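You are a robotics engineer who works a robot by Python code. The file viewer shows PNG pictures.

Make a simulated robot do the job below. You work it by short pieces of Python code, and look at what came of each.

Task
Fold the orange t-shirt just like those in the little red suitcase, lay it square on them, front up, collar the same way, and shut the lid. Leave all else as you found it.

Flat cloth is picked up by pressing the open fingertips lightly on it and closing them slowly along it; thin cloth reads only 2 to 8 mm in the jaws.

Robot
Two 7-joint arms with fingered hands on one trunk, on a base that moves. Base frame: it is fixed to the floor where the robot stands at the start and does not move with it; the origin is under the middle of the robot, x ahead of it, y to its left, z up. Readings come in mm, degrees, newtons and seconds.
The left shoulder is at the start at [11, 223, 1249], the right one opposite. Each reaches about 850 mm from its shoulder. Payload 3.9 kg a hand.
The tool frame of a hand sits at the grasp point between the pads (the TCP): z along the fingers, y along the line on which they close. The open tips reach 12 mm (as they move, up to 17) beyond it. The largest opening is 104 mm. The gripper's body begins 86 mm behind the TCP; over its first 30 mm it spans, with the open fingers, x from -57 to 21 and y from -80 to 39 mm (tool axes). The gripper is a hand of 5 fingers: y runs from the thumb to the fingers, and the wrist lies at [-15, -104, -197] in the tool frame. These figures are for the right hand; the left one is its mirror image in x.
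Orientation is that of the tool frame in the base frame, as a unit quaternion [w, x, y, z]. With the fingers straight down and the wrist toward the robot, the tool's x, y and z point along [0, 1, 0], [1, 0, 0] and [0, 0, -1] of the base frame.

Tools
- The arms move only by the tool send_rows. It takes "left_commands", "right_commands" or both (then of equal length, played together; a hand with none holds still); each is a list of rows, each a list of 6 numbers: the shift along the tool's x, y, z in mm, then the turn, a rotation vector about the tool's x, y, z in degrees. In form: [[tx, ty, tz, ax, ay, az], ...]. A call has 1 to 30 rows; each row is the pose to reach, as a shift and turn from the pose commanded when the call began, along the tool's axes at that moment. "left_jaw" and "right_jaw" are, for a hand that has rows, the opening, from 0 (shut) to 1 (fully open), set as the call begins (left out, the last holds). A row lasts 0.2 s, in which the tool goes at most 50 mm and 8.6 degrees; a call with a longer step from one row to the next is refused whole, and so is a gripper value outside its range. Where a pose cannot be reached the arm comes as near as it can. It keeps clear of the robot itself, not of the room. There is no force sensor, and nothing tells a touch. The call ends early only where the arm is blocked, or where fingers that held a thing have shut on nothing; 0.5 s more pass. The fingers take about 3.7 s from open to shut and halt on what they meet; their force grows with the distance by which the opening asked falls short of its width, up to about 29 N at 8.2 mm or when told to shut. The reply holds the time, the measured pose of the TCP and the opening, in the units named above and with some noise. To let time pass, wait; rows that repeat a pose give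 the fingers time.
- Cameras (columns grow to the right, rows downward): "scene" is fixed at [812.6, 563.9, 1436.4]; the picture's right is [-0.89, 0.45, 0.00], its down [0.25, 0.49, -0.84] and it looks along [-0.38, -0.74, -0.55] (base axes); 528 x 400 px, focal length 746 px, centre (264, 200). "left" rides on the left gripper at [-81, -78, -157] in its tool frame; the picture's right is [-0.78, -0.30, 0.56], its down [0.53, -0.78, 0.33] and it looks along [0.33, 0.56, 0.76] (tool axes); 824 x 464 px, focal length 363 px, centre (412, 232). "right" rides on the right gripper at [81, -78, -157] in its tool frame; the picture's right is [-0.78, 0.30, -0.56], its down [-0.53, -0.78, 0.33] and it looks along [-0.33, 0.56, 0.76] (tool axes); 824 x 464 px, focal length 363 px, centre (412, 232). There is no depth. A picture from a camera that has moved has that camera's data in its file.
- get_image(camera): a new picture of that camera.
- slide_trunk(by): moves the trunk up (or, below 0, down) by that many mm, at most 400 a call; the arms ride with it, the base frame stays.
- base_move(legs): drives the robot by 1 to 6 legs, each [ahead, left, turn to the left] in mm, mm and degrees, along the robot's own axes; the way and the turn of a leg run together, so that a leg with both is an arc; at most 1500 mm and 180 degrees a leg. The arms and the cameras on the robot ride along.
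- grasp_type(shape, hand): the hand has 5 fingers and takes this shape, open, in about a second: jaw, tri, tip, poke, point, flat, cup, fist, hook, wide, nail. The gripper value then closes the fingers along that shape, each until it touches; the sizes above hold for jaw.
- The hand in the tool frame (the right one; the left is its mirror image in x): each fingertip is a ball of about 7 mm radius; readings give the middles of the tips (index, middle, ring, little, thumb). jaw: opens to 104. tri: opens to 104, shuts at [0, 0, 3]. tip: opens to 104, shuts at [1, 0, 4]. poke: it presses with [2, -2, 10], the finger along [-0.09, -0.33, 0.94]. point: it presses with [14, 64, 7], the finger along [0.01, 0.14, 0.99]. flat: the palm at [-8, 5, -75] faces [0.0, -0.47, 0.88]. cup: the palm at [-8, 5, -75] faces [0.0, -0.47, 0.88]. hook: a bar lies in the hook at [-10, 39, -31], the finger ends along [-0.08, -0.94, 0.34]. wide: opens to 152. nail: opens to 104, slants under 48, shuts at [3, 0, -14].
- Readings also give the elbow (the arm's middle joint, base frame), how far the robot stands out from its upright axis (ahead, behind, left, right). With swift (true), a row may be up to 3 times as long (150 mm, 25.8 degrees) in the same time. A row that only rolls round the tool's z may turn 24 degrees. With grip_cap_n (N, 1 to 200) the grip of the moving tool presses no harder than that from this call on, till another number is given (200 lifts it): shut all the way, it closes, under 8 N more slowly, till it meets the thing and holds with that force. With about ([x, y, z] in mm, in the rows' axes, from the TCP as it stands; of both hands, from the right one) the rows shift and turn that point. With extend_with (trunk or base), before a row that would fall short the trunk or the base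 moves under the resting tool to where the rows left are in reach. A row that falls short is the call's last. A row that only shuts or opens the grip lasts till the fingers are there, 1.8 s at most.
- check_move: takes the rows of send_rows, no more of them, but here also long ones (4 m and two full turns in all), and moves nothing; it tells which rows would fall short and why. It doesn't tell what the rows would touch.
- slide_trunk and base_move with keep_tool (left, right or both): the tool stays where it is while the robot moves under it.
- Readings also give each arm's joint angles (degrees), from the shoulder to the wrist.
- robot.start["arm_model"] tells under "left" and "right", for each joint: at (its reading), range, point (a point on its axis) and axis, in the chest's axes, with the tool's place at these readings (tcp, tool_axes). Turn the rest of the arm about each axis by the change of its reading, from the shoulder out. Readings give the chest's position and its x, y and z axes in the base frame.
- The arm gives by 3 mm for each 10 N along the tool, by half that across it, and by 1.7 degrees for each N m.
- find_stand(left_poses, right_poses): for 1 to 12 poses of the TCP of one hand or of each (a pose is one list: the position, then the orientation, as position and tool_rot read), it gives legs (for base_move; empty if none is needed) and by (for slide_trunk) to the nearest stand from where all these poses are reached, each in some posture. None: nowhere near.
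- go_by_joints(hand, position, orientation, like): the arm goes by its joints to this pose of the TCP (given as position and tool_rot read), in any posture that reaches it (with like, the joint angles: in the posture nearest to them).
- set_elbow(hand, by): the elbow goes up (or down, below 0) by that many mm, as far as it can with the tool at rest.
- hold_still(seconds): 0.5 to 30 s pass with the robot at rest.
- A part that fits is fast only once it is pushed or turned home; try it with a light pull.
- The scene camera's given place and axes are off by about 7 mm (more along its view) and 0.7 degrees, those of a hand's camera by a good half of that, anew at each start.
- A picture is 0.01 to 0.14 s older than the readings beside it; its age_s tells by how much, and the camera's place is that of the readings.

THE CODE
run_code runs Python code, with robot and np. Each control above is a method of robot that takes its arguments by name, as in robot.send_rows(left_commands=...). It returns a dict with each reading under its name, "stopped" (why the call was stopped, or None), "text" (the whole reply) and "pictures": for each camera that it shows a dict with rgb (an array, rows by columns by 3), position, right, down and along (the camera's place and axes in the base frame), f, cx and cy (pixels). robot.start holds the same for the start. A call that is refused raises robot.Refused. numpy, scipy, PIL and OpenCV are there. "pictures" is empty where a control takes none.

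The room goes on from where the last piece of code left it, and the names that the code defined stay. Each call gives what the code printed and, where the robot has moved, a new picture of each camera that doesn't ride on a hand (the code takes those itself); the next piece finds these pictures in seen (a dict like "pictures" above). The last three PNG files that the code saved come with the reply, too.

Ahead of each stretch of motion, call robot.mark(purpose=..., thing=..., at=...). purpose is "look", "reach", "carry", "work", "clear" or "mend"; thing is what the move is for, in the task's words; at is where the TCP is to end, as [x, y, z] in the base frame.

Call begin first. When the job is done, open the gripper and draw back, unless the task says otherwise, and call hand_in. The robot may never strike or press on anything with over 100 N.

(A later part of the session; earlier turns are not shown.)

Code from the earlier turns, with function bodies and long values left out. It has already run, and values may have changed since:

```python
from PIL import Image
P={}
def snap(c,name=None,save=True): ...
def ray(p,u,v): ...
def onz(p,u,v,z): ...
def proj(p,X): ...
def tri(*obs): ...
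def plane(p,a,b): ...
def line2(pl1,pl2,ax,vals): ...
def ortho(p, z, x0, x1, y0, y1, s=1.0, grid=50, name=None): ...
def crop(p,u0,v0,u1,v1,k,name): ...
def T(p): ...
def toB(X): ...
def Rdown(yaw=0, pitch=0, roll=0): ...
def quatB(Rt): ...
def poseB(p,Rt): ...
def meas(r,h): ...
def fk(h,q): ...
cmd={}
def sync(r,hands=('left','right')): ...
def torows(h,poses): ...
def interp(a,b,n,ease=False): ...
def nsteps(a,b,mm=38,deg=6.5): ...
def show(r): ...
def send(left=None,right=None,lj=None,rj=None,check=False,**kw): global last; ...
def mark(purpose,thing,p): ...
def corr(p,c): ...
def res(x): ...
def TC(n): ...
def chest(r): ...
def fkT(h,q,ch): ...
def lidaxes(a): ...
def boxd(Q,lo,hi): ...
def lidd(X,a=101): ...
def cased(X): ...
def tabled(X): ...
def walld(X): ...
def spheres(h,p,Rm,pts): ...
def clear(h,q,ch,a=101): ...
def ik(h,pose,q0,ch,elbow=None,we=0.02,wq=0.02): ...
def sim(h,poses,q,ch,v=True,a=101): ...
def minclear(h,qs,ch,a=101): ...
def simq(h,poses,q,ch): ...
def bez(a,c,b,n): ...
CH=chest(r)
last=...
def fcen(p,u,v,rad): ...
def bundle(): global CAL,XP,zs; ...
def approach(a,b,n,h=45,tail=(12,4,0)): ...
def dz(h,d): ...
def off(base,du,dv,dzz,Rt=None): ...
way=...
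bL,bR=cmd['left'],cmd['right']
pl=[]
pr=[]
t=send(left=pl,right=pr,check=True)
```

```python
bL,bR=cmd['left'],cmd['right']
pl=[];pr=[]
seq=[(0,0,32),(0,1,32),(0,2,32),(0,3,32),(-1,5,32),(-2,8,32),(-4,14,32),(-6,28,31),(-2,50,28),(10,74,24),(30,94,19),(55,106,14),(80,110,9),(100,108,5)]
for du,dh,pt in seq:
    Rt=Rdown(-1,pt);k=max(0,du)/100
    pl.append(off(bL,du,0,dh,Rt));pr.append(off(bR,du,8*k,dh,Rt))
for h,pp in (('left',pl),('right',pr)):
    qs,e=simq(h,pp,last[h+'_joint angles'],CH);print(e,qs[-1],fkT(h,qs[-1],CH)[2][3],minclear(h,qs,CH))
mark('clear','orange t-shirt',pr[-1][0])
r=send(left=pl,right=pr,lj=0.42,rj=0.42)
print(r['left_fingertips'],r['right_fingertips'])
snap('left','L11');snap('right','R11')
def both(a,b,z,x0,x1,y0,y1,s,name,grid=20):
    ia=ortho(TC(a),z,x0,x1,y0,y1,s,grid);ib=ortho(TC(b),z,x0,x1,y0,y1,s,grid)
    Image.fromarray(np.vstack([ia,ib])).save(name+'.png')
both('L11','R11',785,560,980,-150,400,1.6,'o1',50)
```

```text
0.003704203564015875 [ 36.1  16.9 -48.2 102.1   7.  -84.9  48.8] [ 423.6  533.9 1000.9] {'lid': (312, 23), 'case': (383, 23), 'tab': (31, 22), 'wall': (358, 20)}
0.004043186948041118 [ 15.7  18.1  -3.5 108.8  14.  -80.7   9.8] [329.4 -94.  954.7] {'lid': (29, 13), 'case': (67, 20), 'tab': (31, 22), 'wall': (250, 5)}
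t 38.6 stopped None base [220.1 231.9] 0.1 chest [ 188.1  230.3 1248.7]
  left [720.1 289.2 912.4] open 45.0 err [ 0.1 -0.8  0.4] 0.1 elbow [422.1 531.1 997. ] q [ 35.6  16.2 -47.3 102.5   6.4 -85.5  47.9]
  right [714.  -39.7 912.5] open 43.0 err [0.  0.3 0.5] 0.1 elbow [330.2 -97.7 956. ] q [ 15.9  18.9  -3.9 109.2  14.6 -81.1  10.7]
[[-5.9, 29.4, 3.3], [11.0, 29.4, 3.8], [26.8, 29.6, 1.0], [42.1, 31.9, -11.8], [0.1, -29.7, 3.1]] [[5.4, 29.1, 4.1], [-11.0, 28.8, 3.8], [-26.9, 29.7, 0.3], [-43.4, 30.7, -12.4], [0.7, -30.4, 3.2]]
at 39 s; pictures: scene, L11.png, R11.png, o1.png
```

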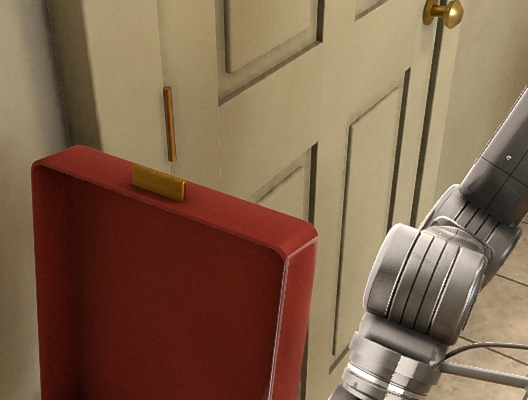

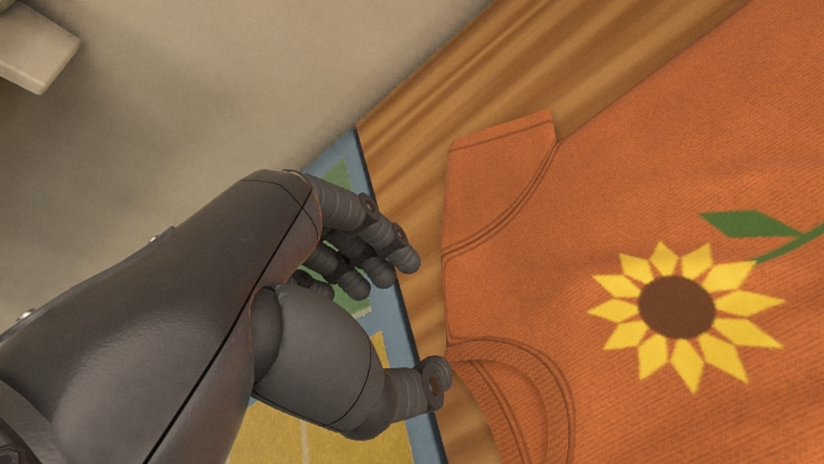

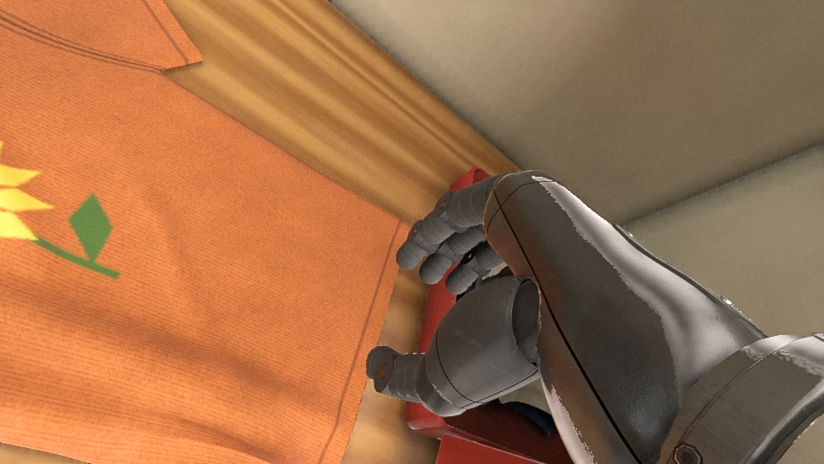

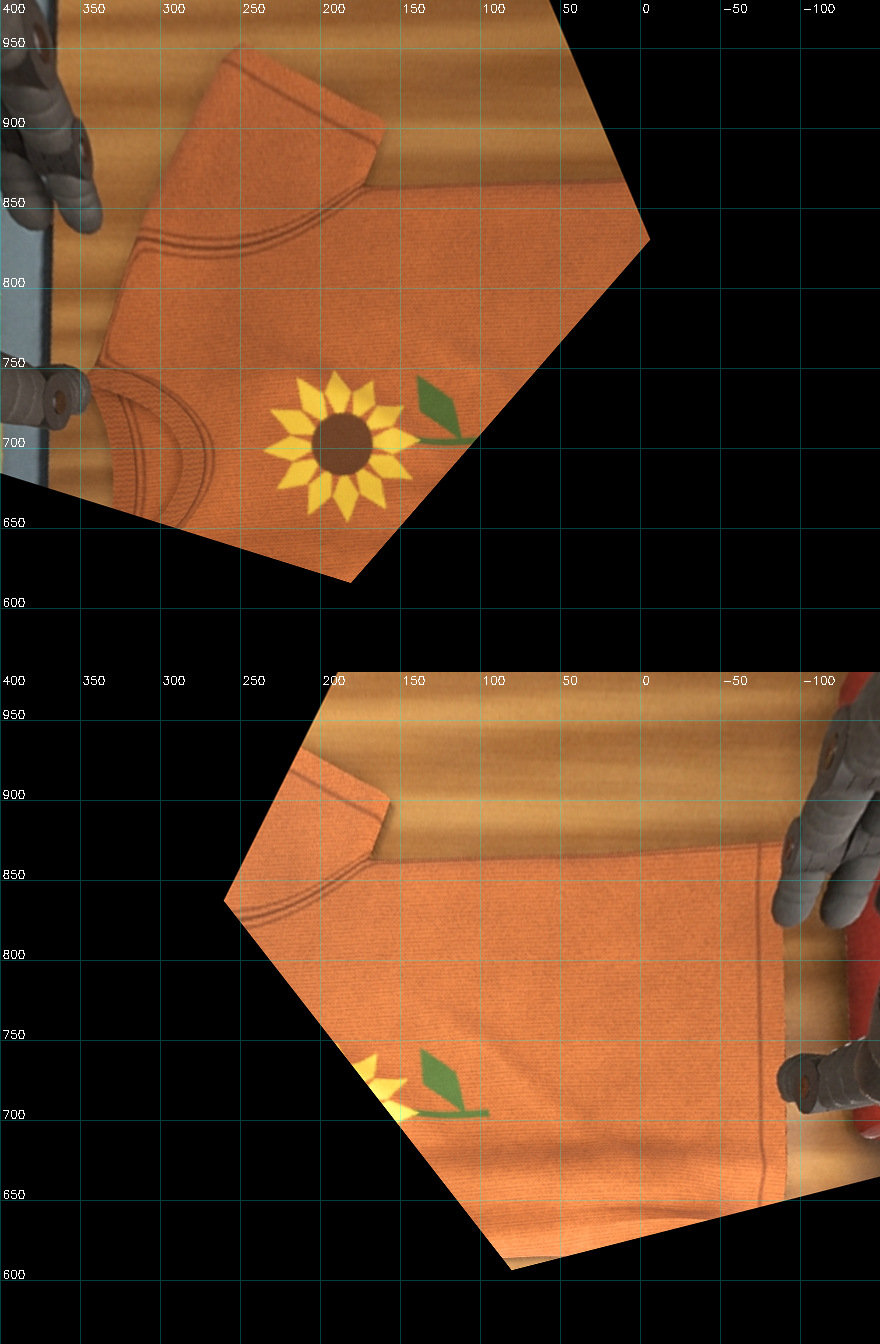

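```python
def fold2(gL,gR,rollR=6):
    # relative to closed pinch pose: (du, H, pitch)
    up=[(-1,8,1),(-6,22,2),(-15,40,4),(-30,61,7),(-48,81,10),(-70,100,13),(-94,116,16),(-119,129,19),(-143,138,22),(-163,143,24),(-177,145,25),(-183,145,25)]
    dn=[(-180,140,24),(-170,131,22),(-154,121,19),(-136,110,15),(-117,97,11),(-98,83,7),(-80,68,3),(-63,55,-1),(-47,45,-5),(-32,37,-9),(-18,29,-12),(-7,21,-14),(1,15,-15),(5,12,-15)]
    o=[]
    for seq in (up,dn):
        pl=[];pr=[]
        for du,Hh,pt in seq:
            k=min(1,Hh/60);sh=np.array([du*np.cos(.05),du*np.sin(.05),0])
            pl.append((np.array([gL[0],gL[1]+1.5*k,793+Hh])+sh,Rdown(2,pt)))
            pr.append((np.array([gR[0],gR[1]-1.5*k,793+Hh])+sh*[1,0.3,1],Rdown(-4,pt,-rollR*k)))
        o.append((pl,pr))
    return o
g2L=np.array([783,290,791.]);g2R=np.array([799,-54,791.])
(upL,upR),(dnL,dnR)=fold2(g2L-[20,0,0],g2R-[20,0,0])
print(upR[-1][1]@np.array([-15,-104,-197]))
for h,pp in (('left',approach(cmd['left'],(g2L,Rdown(2,1)),6)+upL+dnL),('right',approach(cmd['right'],(g2R,Rdown(-4,1)),6)+upR+dnR)):
    sim(h,pp,last[h+'_joint angles'],CH,4)
```

```text
[-176.9   18.1  135. ]
0 [739.2 290.  894.2] e0.0 elb [ 426.5  523.9 1000.1] [ 36.  15. -47.  96.   7. -81.  47.] {'lid': (311, 23), 'case': (379, 23), 'tab': (137, 21), 'wall': (339, 20)}
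4 [781.3 290.  829.5] e0.0 elb [ 438.8  496.4 1004. ] [ 39.  10. -48.  76.   6. -69.  47.] {'lid': (311, 23), 'case': (344, 23), 'tab': (71, 21), 'wall': (295, 21)}
8 [783. 290. 791.] e0.0 elb [435.2 486.7 999.4] [ 38.   9. -49.  69.   5. -63.  48.] {'lid': (309, 23), 'case': (329, 23), 'tab': (32, 21), 'wall': (293, 21)}
12 [733. 290. 854.] e0.0 elb [404.7 521.8 983.6] [ 32.  15. -49.  94.  -1. -75.  52.] {'lid': (306, 23), 'case': (354, 23), 'tab': (99, 21), 'wall': (347, 21)}
16 [644.1 285.6 922. ] e0.0 elb [356.  548.3 964.4] [ 22.  20. -54. 121. -18. -87.  58.] {'lid': (309, 23), 'case': (402, 23), 'tab': (163, 22), 'wall': (444, 21)}
20 [580.2 282.4 938. ] e0.0 elb [318.1 556.7 952.9] [ 16.  22. -62. 131. -32. -91.  60.] {'lid': (328, 23), 'case': (433, 21), 'tab': (173, 22), 'wall': (513, 21)}
24 [627.2 284.7 903. ] e0.0 elb [347.  547.9 960.4] [ 21.  20. -55. 121. -16. -88.  58.] {'lid': (311, 23), 'case': (400, 23), 'tab': (148, 22), 'wall': (458, 21)}
28 [700.1 288.2 848. ] e0.0 elb [399.7 518.1 979.4] [ 30.  14. -47.  96.   4. -83.  49.] {'lid': (306, 23), 'case': (358, 23), 'tab': (88, 21), 'wall': (375, 21)}
32 [756.  290.2 814. ] e0.0 elb [ 452.9  475.3 1013.8] [ 41.   6. -43.  68.  17. -78.  39.] {'lid': (315, 23), 'case': (345, 23), 'tab': (45, 21), 'wall': (312, 21)}
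34 [768.  290.5 805. ] e0.0 elb [ 461.4  465.7 1021.5] [ 43.   5. -43.  62.  18. -76.  37.] {'lid': (319, 23), 'case': (342, 23), 'tab': (35, 21), 'wall': (299, 19)}
0 [740.  -44.3 894.2] e0.0 elb [345.8 -92.7 960.5] [ 19.  18.  -5. 101.  14. -77.  10.] {'lid': (25, 13), 'case': (104, 20), 'tab': (137, 21), 'wall': (256, 5)}
4 [796.6 -53.6 829.5] e0.0 elb [386.9 -75.3 975.3] [ 27.  15.  -7.  78.  12. -64.   8.] {'lid': (22, 11), 'case': (39, 20), 'tab': (71, 21), 'wall': (273, 5)}
8 [799. -54. 791.] e0.0 elb [387.7 -69.  973.9] [ 27.  14.  -8.  71.  11. -58.   8.] {'lid': (24, 12), 'case': (15, 20), 'tab': (32, 21), 'wall': (277, 21)}
12 [749.  -55.9 854. ] e0.0 elb [334.  -82.  952.5] [ 16.  16.  -7.  96.   4. -68.  12.] {'lid': (40, 13), 'case': (69, 20), 'tab': (98, 21), 'wall': (266, 5)}
16 [660.1 -57.3 922. ] e0.0 elb [233.3 -97.5 938.6] [ -2.  19.  -2. 125.   1. -68.  15.] {'lid': (25, 18), 'case': (139, 20), 'tab': (163, 22), 'wall': (251, 5)}
20 [596.2 -58.2 938. ] e0.0 elb [148.5 -95.5 947.8] [-18.  18.   3. 138.  -3. -60.  17.] {'lid': (23, 20), 'case': (173, 20), 'tab': (173, 22), 'wall': (253, 5)}
24 [643.2 -57.5 903. ] e0.0 elb [223.2 -97.8 938.6] [ -4.  19.  -1. 125.   2. -70.  15.] {'lid': (22, 20), 'case': (121, 20), 'tab': (148, 22), 'wall': (251, 5)}
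28 [716.1 -56.3 848. ] e0.0 elb [330.7 -84.2 952. ] [ 16.  17.  -6.  99.   7. -78.  10.] {'lid': (36, 13), 'case': (59, 20), 'tab': (87, 21), 'wall': (264, 5)}
32 [772.  -54.6 814. ] e0.0 elb [417.5 -65.5 992.7] [ 33.  13.  -8.  69.  11. -78.   5.] {'lid': (26, 11), 'case': (22, 20), 'tab': (45, 21), 'wall': (283, 5)}
34 [784.  -54.2 805. ] e0.0 elb [ 431.2  -61.3 1002.3] [ 36.  12.  -8.  62.  12. -76.   5.] {'lid': (26, 11), 'case': (16, 20), 'tab': (35, 21), 'wall': (283, 19)}
at 39 s; pictures: none, as the robot has not moved
```

```python
GL=(g2L,Rdown(2,1));GR=(g2R+[0,0,.5],Rdown(-4,1))
pl=approach(cmd['left'],GL,6,tail=(12,5,0));pr=approach(cmd['right'],GR,6,tail=(12,5,0))
mark('reach','orange t-shirt',GR[0])
r=send(left=pl,right=pr)
print(r['left_fingertips'],r['right_fingertips'])
snap('left','L12');snap('right','R12');both('L12','R12',783,600,980,-150,400,1.6,'o1',50)
```

```text
t 40.8 stopped None base [220.1 231.9] 0.1 chest [ 188.   230.5 1249.6]
  left [782.8 289.1 793.1] open 45.4 err [-0.2 -0.9  2.1] 0.2 elbow [435.3 488.5 999. ] q [ 37.6   8.6 -48.7  70.    4.6 -64.   48.6]
  right [799.  -54.  793.4] open 42.8 err [-0.  -0.   1.9] 0.2 elbow [386.5 -69.4 974. ] q [ 26.7  14.1  -7.6  71.4  11.5 -58.9   7.8]
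[[-5.9, 29.4, 3.3], [11.0, 29.4, 3.8], [26.8, 29.6, 1.0], [42.1, 31.9, -11.8], [1.2, -29.6, 2.9]] [[5.4, 29.1, 4.1], [-11.0, 28.8, 3.8], [-26.9, 29.7, 0.3], [-43.4, 30.7, -12.4], [0.7, -30.4, 3.2]]
at 41 s; pictures: scene, L12.png, R12.png, o1.png
```

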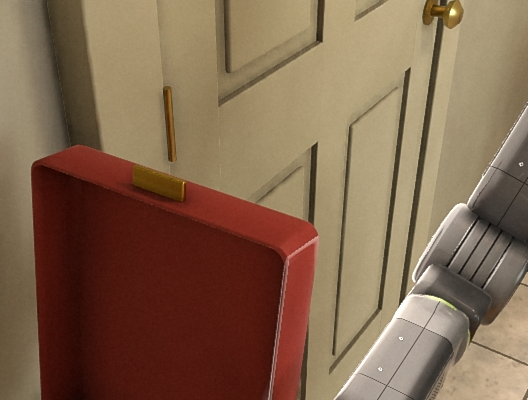

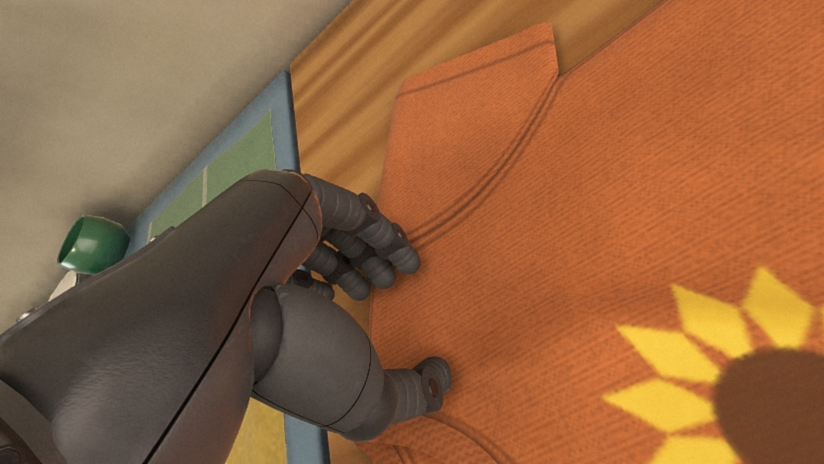

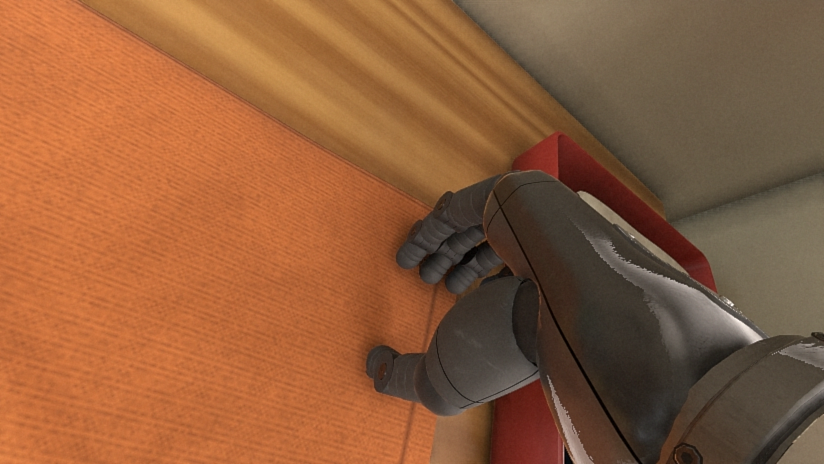

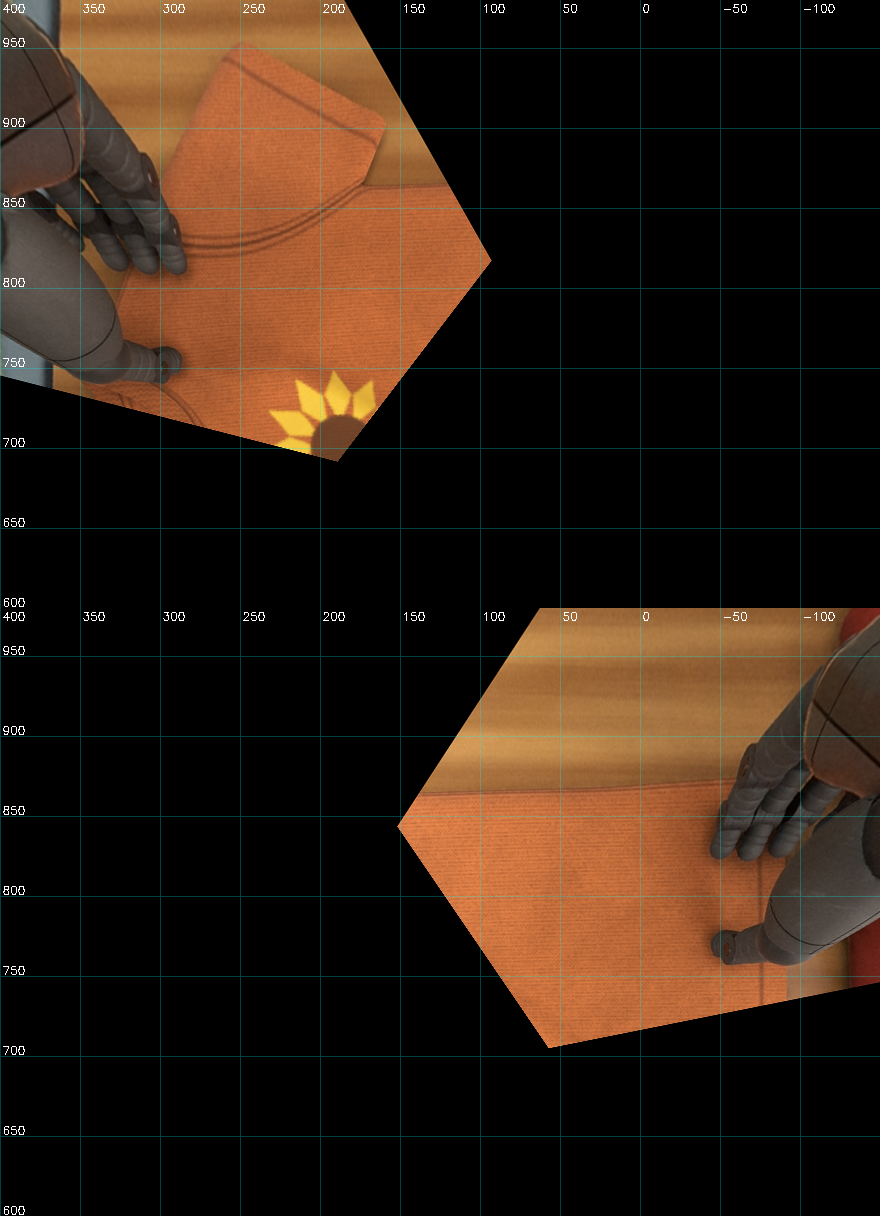

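```python
bL,bR=cmd['left'],cmd['right']
sh=[-2.5,-5,-7.5,-10,-12.5,-15,-17.5,-19,-19,-19]
pl=[off(bL,d,0,0) for d in sh];pr=[off(bR,d,0,0) for d in sh]
mark('work','orange t-shirt',pr[-1][0])
r=send(left=pl,right=pr,lj=0,rj=0,grip_cap_n=16)
print(r['left_fingertips'],r['right_fingertips'])
snap('left','L13');snap('right','R13');both('L13','R13',783,600,980,-150,400,1.6,'o1',50)
```

```text
t 43.4 stopped None base [220.1 231.9] 0.1 chest [ 187.7  230.6 1249.5]
  left [764.2 289.  793.8] open 0.0 err [ 0.2 -1.   2.8] 0.3 elbow [423.7 496.4 990. ] q [ 35.   10.1 -48.8  75.2   3.5 -66.3  49.6]
  right [781.  -53.3 794.1] open 0.0 err [1.  0.7 2.6] 0.2 elbow [369.2 -73.1 965. ] q [ 23.2  14.8  -7.1  76.7  11.4 -60.4   8.5]
[[-6.5, 4.6, 5.0], [11.4, 4.6, 4.0], [26.8, 0.1, 1.3], [41.6, 2.1, -12.0], [-0.6, -10.8, 3.9]] [[1.5, 5.1, 5.3], [-11.4, 1.7, 4.8], [-26.9, -0.4, 0.1], [-42.8, 2.0, -11.9], [-0.8, -9.9, 3.7]]
at 44 s; pictures: scene, L13.png, R13.png, o1.png
```

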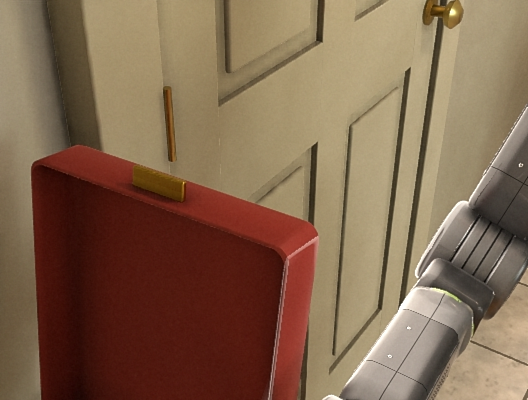

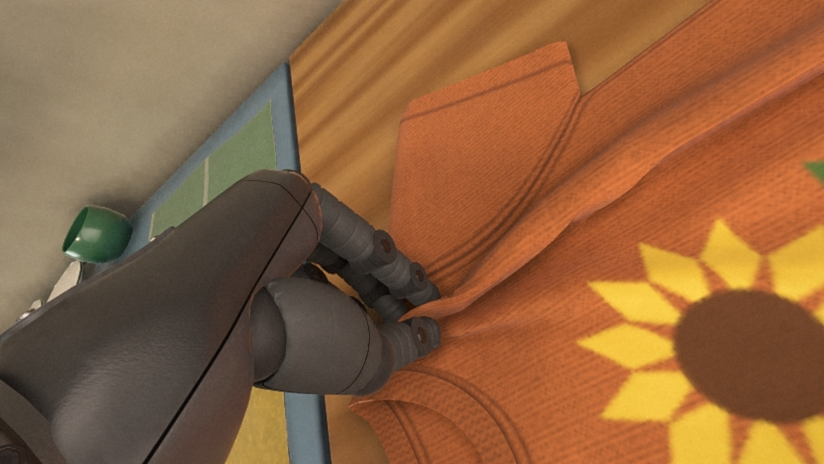

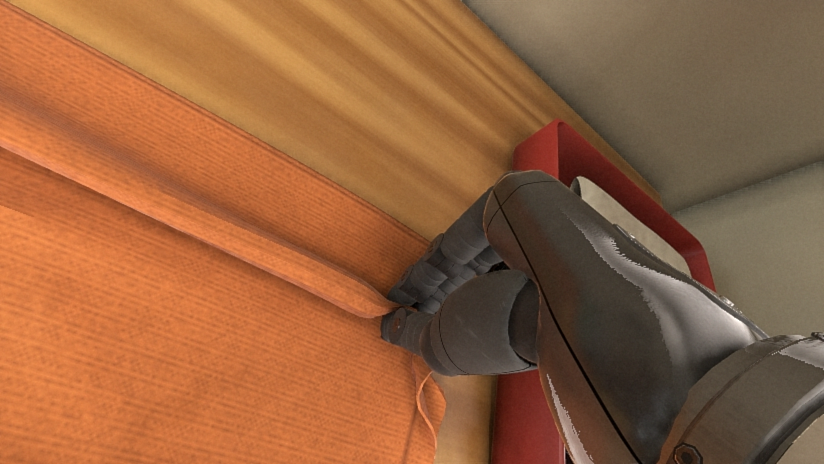

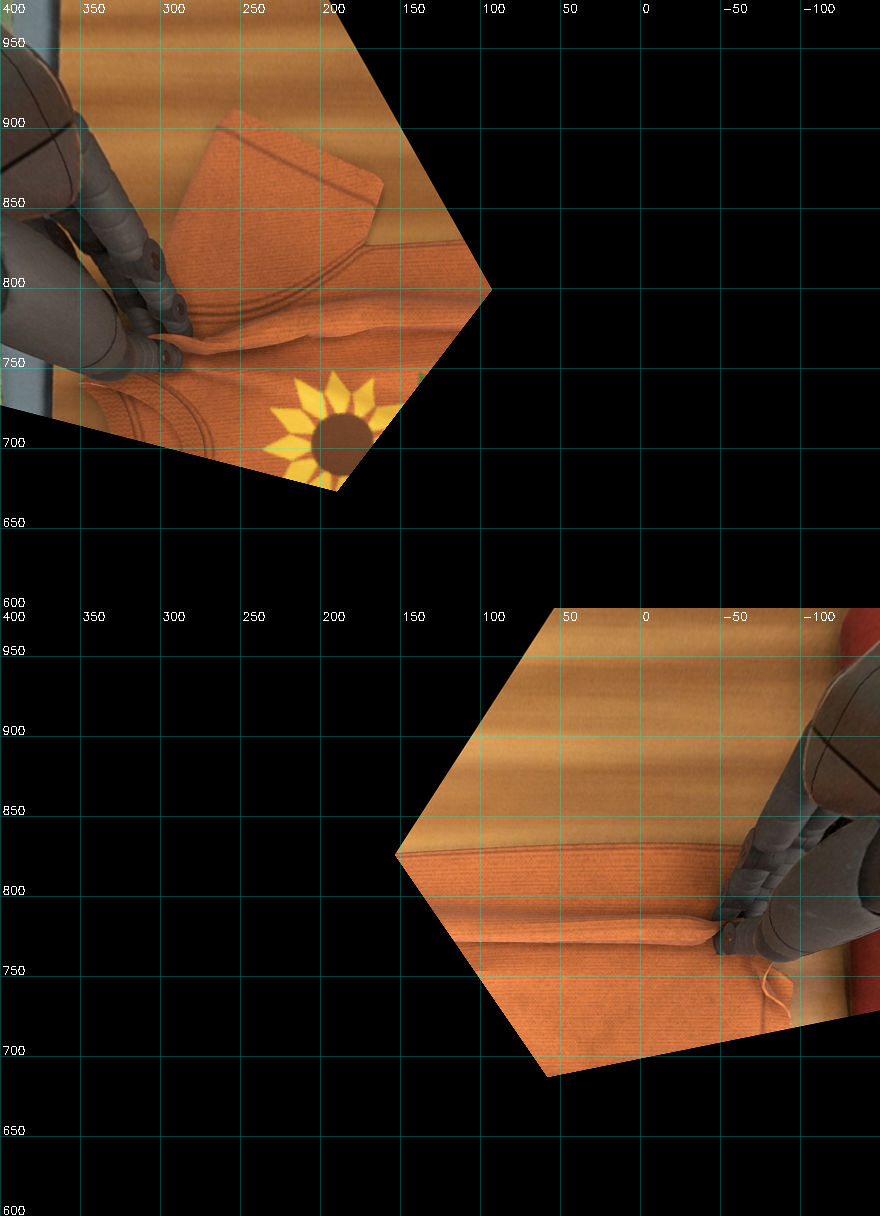

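```python
(upL,upR),(dnL,dnR)=fold2(cmd['left'][0],cmd['right'][0])
t=send(left=upL,right=upR,check=True)
if 'every row is in reach' in t:
    mark('work','orange t-shirt',upR[-1][0])
    r=send(left=upL,right=upR)
    print(r['left_fingertips'],r['right_fingertips'])
    snap('left','L14');snap('right','R14')
```

```text
every row is in reach
t 47.3 stopped None base [220.1 231.9] 0.1 chest [ 186.2  230.4 1249.5]
  left [581.1 281.4 938.6] open 0.0 err [-0.1 -1.   0.6] 0.3 elbow [324.9 557.2 954. ] q [ 17.   21.5 -63.2 131.  -32.2 -92.5  61. ]
  right [597.2 -58.4 938.2] open 0.0 err [-0.  -0.2  0.2] 0.2 elbow [150. -98. 949.] q [-17.9  18.8   2.6 137.6  -2.5 -59.5  17.6]
[[-8.8, 4.7, 4.7], [11.3, 5.7, 5.2], [26.8, 0.1, 1.3], [41.6, 2.1, -12.0], [-1.2, -10.7, 4.4]] [[1.5, 5.1, 5.3], [-11.4, 1.7, 4.8], [-26.9, -0.4, 0.1], [-42.8, 2.0, -11.9], [-0.8, -9.9, 3.7]]
at 48 s; pictures: scene, L14.png, R14.png
```

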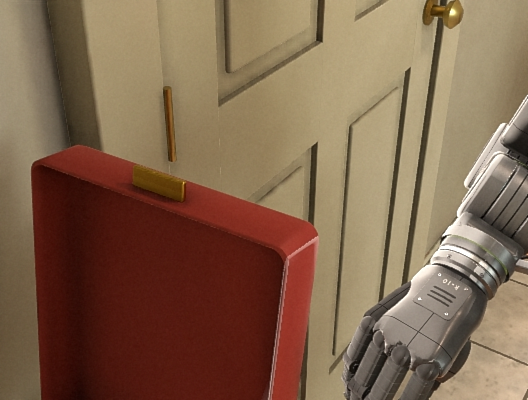

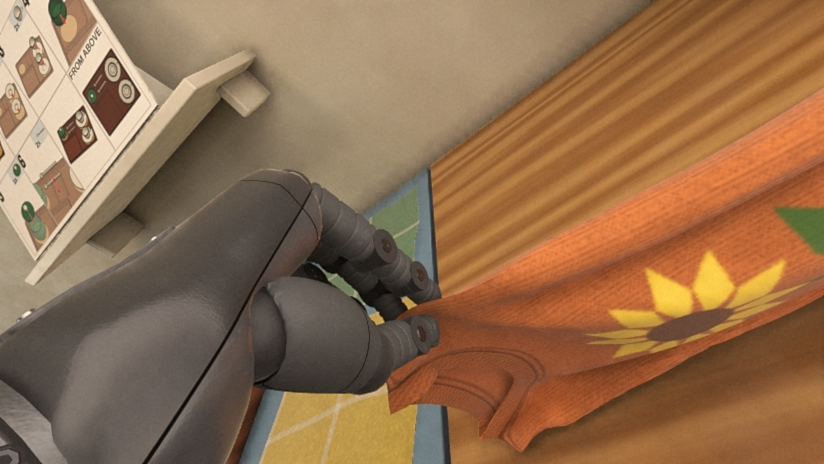

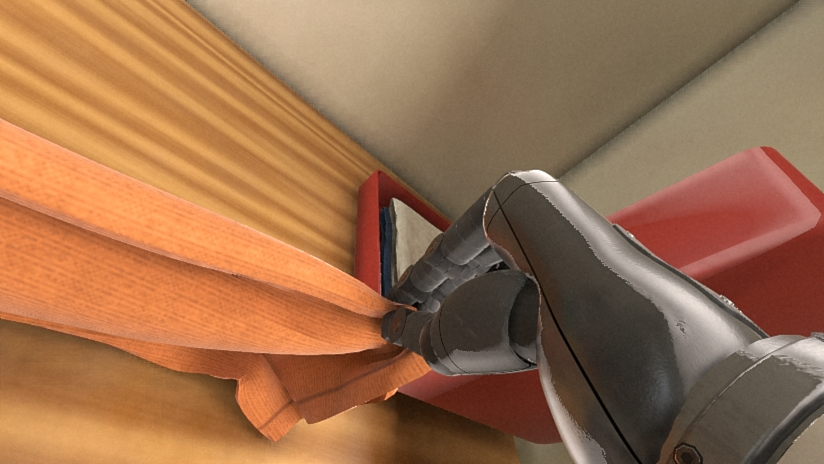

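```python
both('L14','R14',784,520,820,-150,400,1.8,'o1',50)
crop(P['R14'],160,260,460,464,3.4,'c1');crop(P['L14'],370,260,700,464,3.2,'c2')
```

```text
at 48 s; pictures: o1.png, c1.png, c2.png
```

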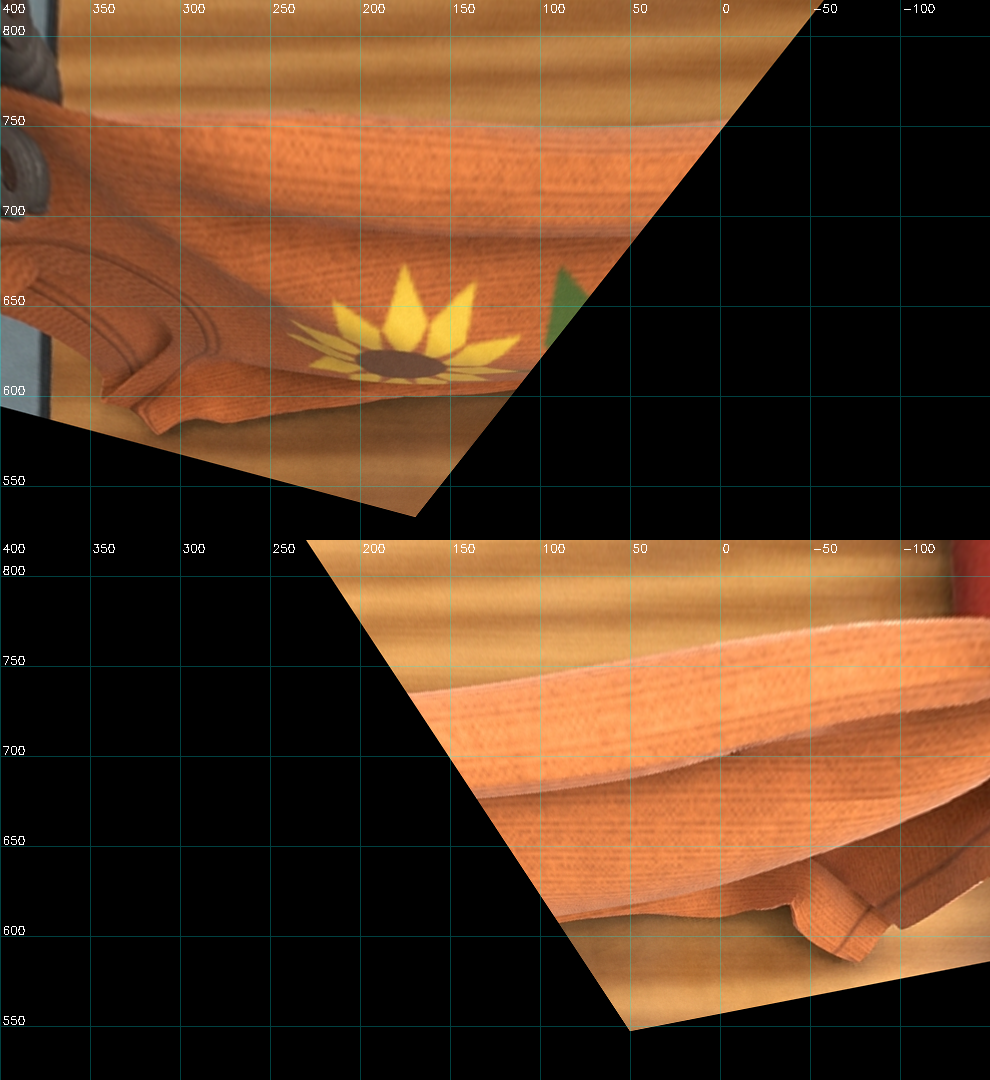

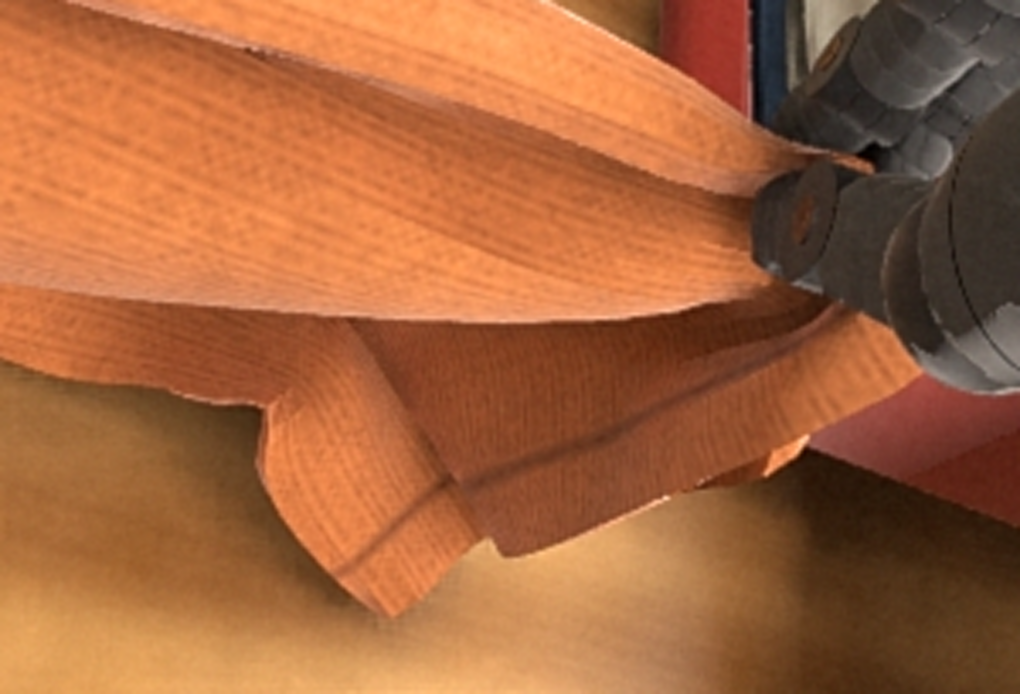

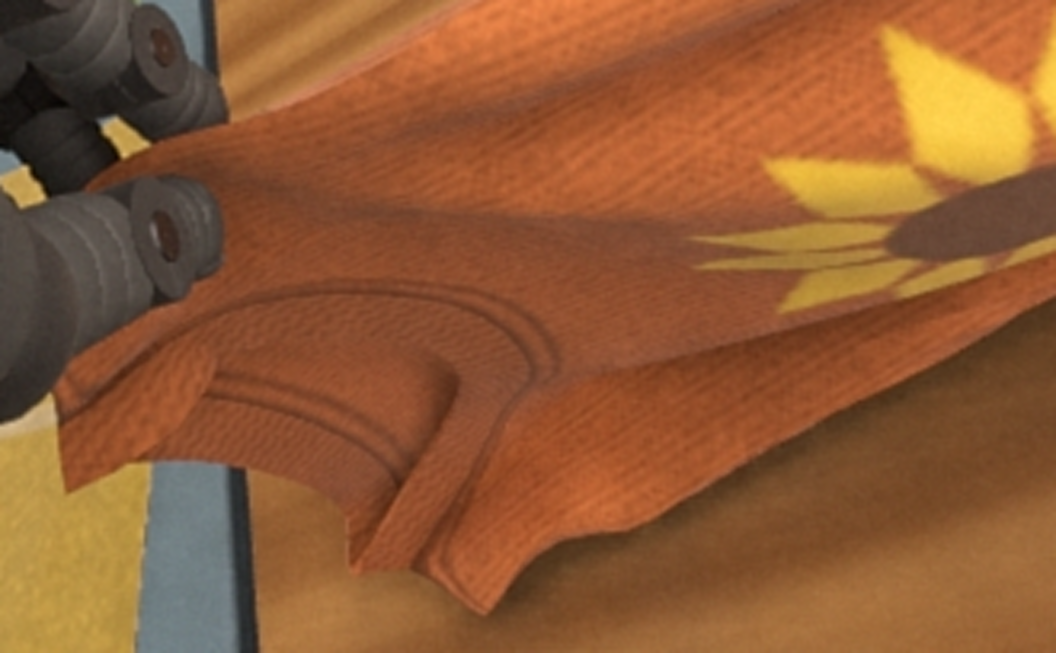

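```python
c2L,c2R=upL[0][0]+[1,0,-8],upR[0][0]+[1,0,-8]
def f2(seq):
    pl=[];pr=[]
    for du,Hh,pt in seq:
        k=min(1,Hh/60);sh=np.array([du*np.cos(.05),du*np.sin(.05),0])
        pl.append((np.array([764,290+1+1.0*k,793+Hh])+sh,Rdown(2,pt)))
        pr.append((np.array([780,-54-1-1.0*k,793+Hh])+sh*[1,0.3,1],Rdown(-4,pt,-6*k)))
    return pl,pr
pl,pr=f2([(-184,153,25),(-180,152,24),(-171,141,22),(-157,127,18),(-140,114,13),(-122,101,8),(-104,88,2),(-88,76,-4),(-76,66,-9),(-70,61,-13)])
for h,pp in (('left',pl),('right',pr)):
    qs,e=simq(h,pp,last[h+'_joint angles'],CH);print(e,qs[-1],fkT(h,qs[-1],CH)[2][3],minclear(h,qs,CH))
t=send(left=pl,right=pr,check=True)
if 'every row is in reach' in t:
    mark('work','orange t-shirt',pr[-1][0])
    r=send(left=pl,right=pr)
    snap('left','L15');snap('right','R15')
```

```text
0.0022300912012459644 [ 34.9  11.1 -43.5  90.4  14.8 -91.2  44.4] [423.  502.5 992.3] {'lid': (305, 23), 'case': (365, 23), 'tab': (86, 21), 'wall': (374, 21)}
0.0022142795206634585 [ 23.7  16.8  -8.   92.2  10.2 -90.4   8.4] [370.1 -85.4 969.2] {'lid': (21, 20), 'case': (57, 20), 'tab': (85, 21), 'wall': (245, 5)}
every row is in reach
t 51.1 stopped None base [220.1 231.9] 0.1 chest [ 188.5  230.2 1249. ]
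  left [695.4 287.9 854.5] open 0.0 err [ 1.3 -0.6  0.5] 0.2 elbow [424.5 501.8 991. ] q [ 35.   10.8 -43.3  90.5  14.6 -91.8  44.5]
  right [710.3 -56.  854.1] open 0.0 err [0.2 1.1 0.1] 0.1 elbow [370.  -87.5 970. ] q [ 23.6  17.4  -8.6  92.8  10.8 -90.6   9.2]
at 53 s; pictures: scene, L15.png, R15.png
```

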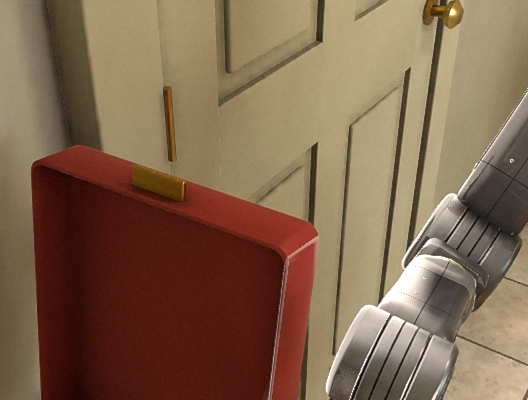

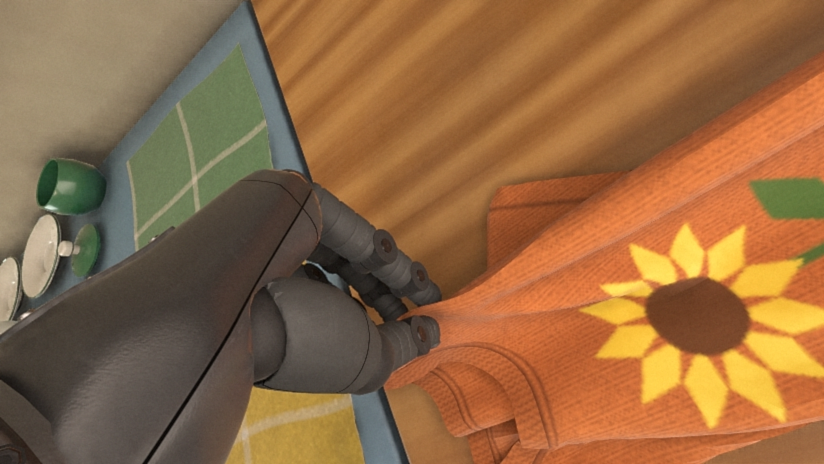

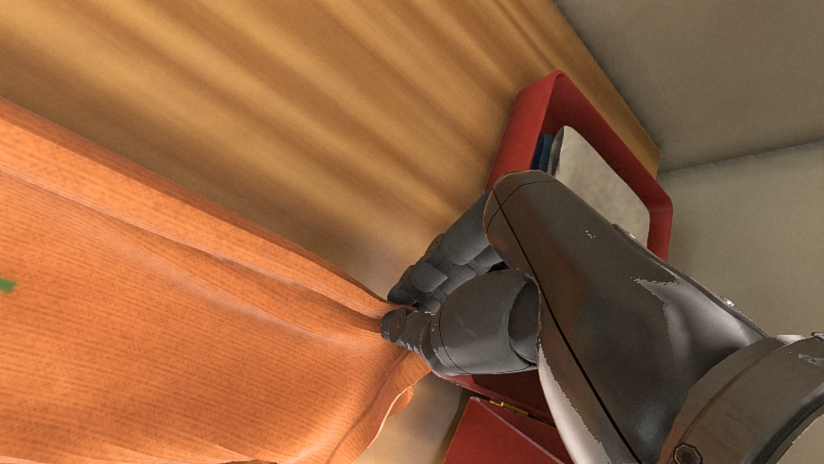

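```python
both('L15','R15',784,560,860,-150,400,1.8,'o1',50)
crop(P['L15'],380,130,720,464,3,'c2')
```

```text
at 53 s; pictures: o1.png, c2.png
```

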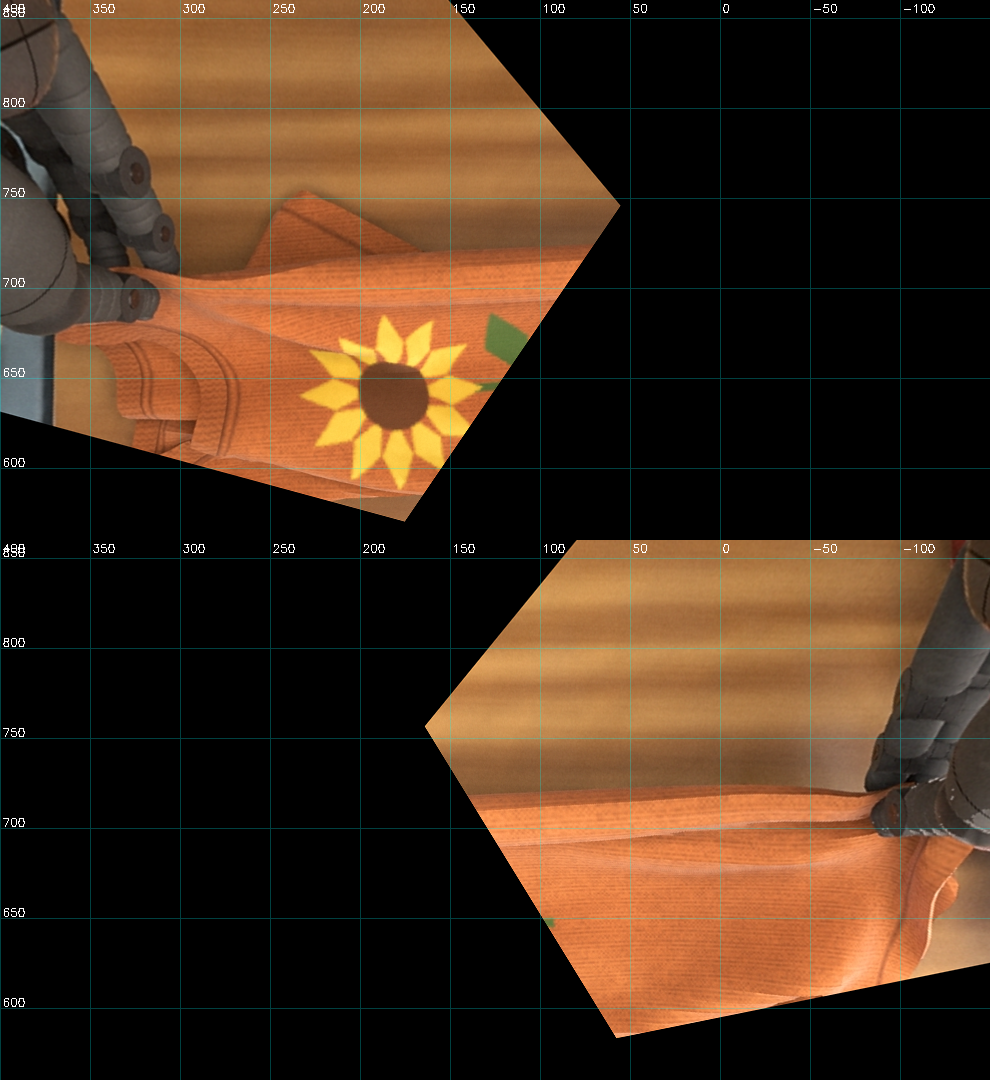

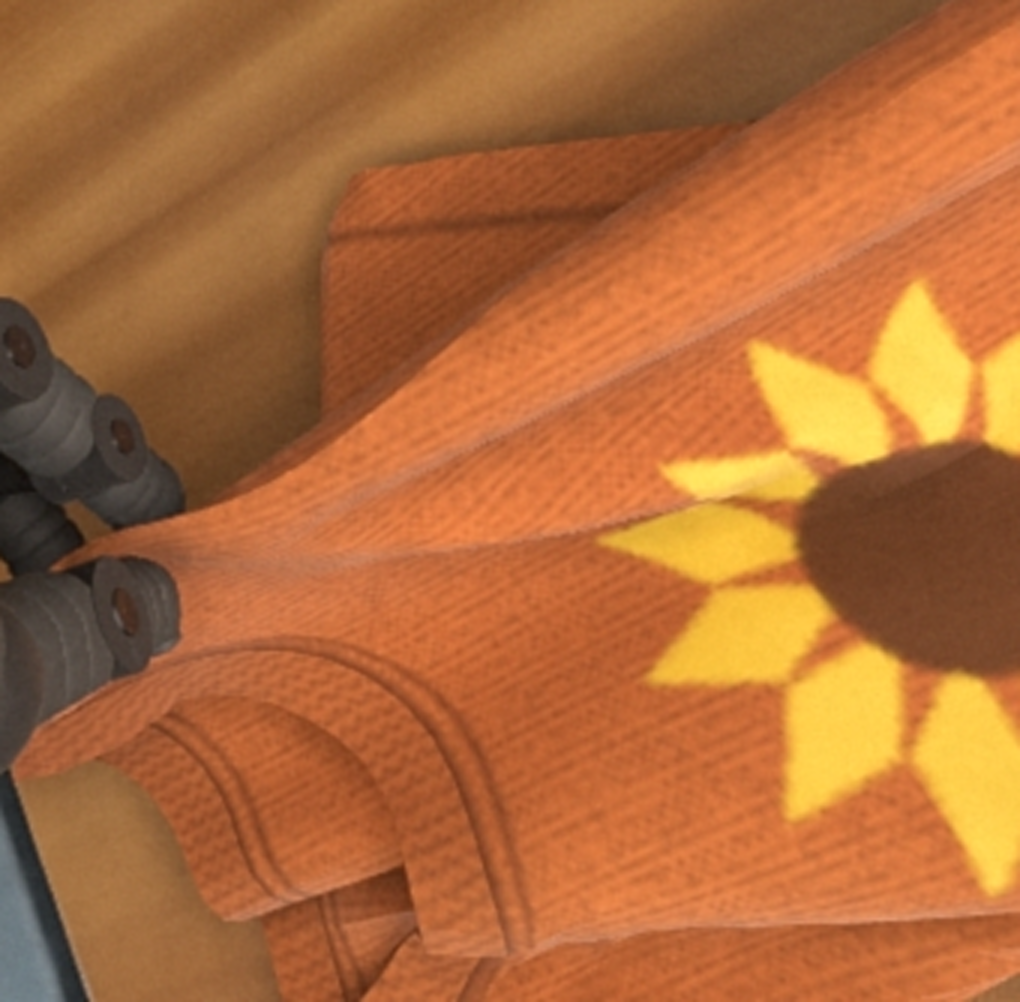

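```python
pl,pr=f2([(-62,54,-14),(-51,46,-15),(-38,39,-16),(-25,32,-17),(-13,25,-18),(-4,18,-19),(1,13,-20),(2,11,-20)])
pl=[(p+np.array([-4*(i+1)/len(pl),0,0]),Rt) for i,(p,Rt) in enumerate(pl)]
for h,pp in (('left',pl),('right',pr)):
    qs,e=simq(h,pp,last[h+'_joint angles'],CH);print(e,qs[-1],fkT(h,qs[-1],CH)[2][3],minclear(h,qs,CH))
t=send(left=pl,right=pr,check=True)
if 'every row is in reach' in t:
    mark('work','orange t-shirt',pr[-1][0])
    r=send(left=pl,right=pr)
    snap('left','L16');snap('right','R16');both('L16','R16',786,560,860,-150,400,1.8,'o1',50)
```

```text
0.0016501433266349018 [ 45.1   3.1 -41.5  57.5  20.3 -78.5  34.7] [ 468.6  457.3 1028.9] {'lid': (308, 23), 'case': (343, 23), 'tab': (30, 21), 'wall': (300, 19)}
0.0017308689319408123 [ 40.2  12.7  -9.4  56.3  13.4 -78.3   4.2] [ 447.8  -62.  1017.1] {'lid': (24, 10), 'case': (14, 20), 'tab': (30, 21), 'wall': (263, 5)}
every row is in reach
t 55.7 stopped None base [220.1 231.9] 0.1 chest [ 189.6  230.1 1249. ]
  left [762.  290.3 804.7] open 0.0 err [-0.  -1.   0.7] 0.3 elbow [ 467.7  458.8 1026. ] q [ 44.7   3.1 -41.4  59.   19.5 -79.4  35.2]
  right [782.2 -54.8 804.1] open 0.0 err [0.2 0.3 0.1] 0.2 elbow [ 445.8  -61.5 1015. ] q [ 39.7  12.9  -9.2  57.6  13.7 -79.    4.3]
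at 56 s; pictures: scene, L16.png, R16.png, o1.png
```

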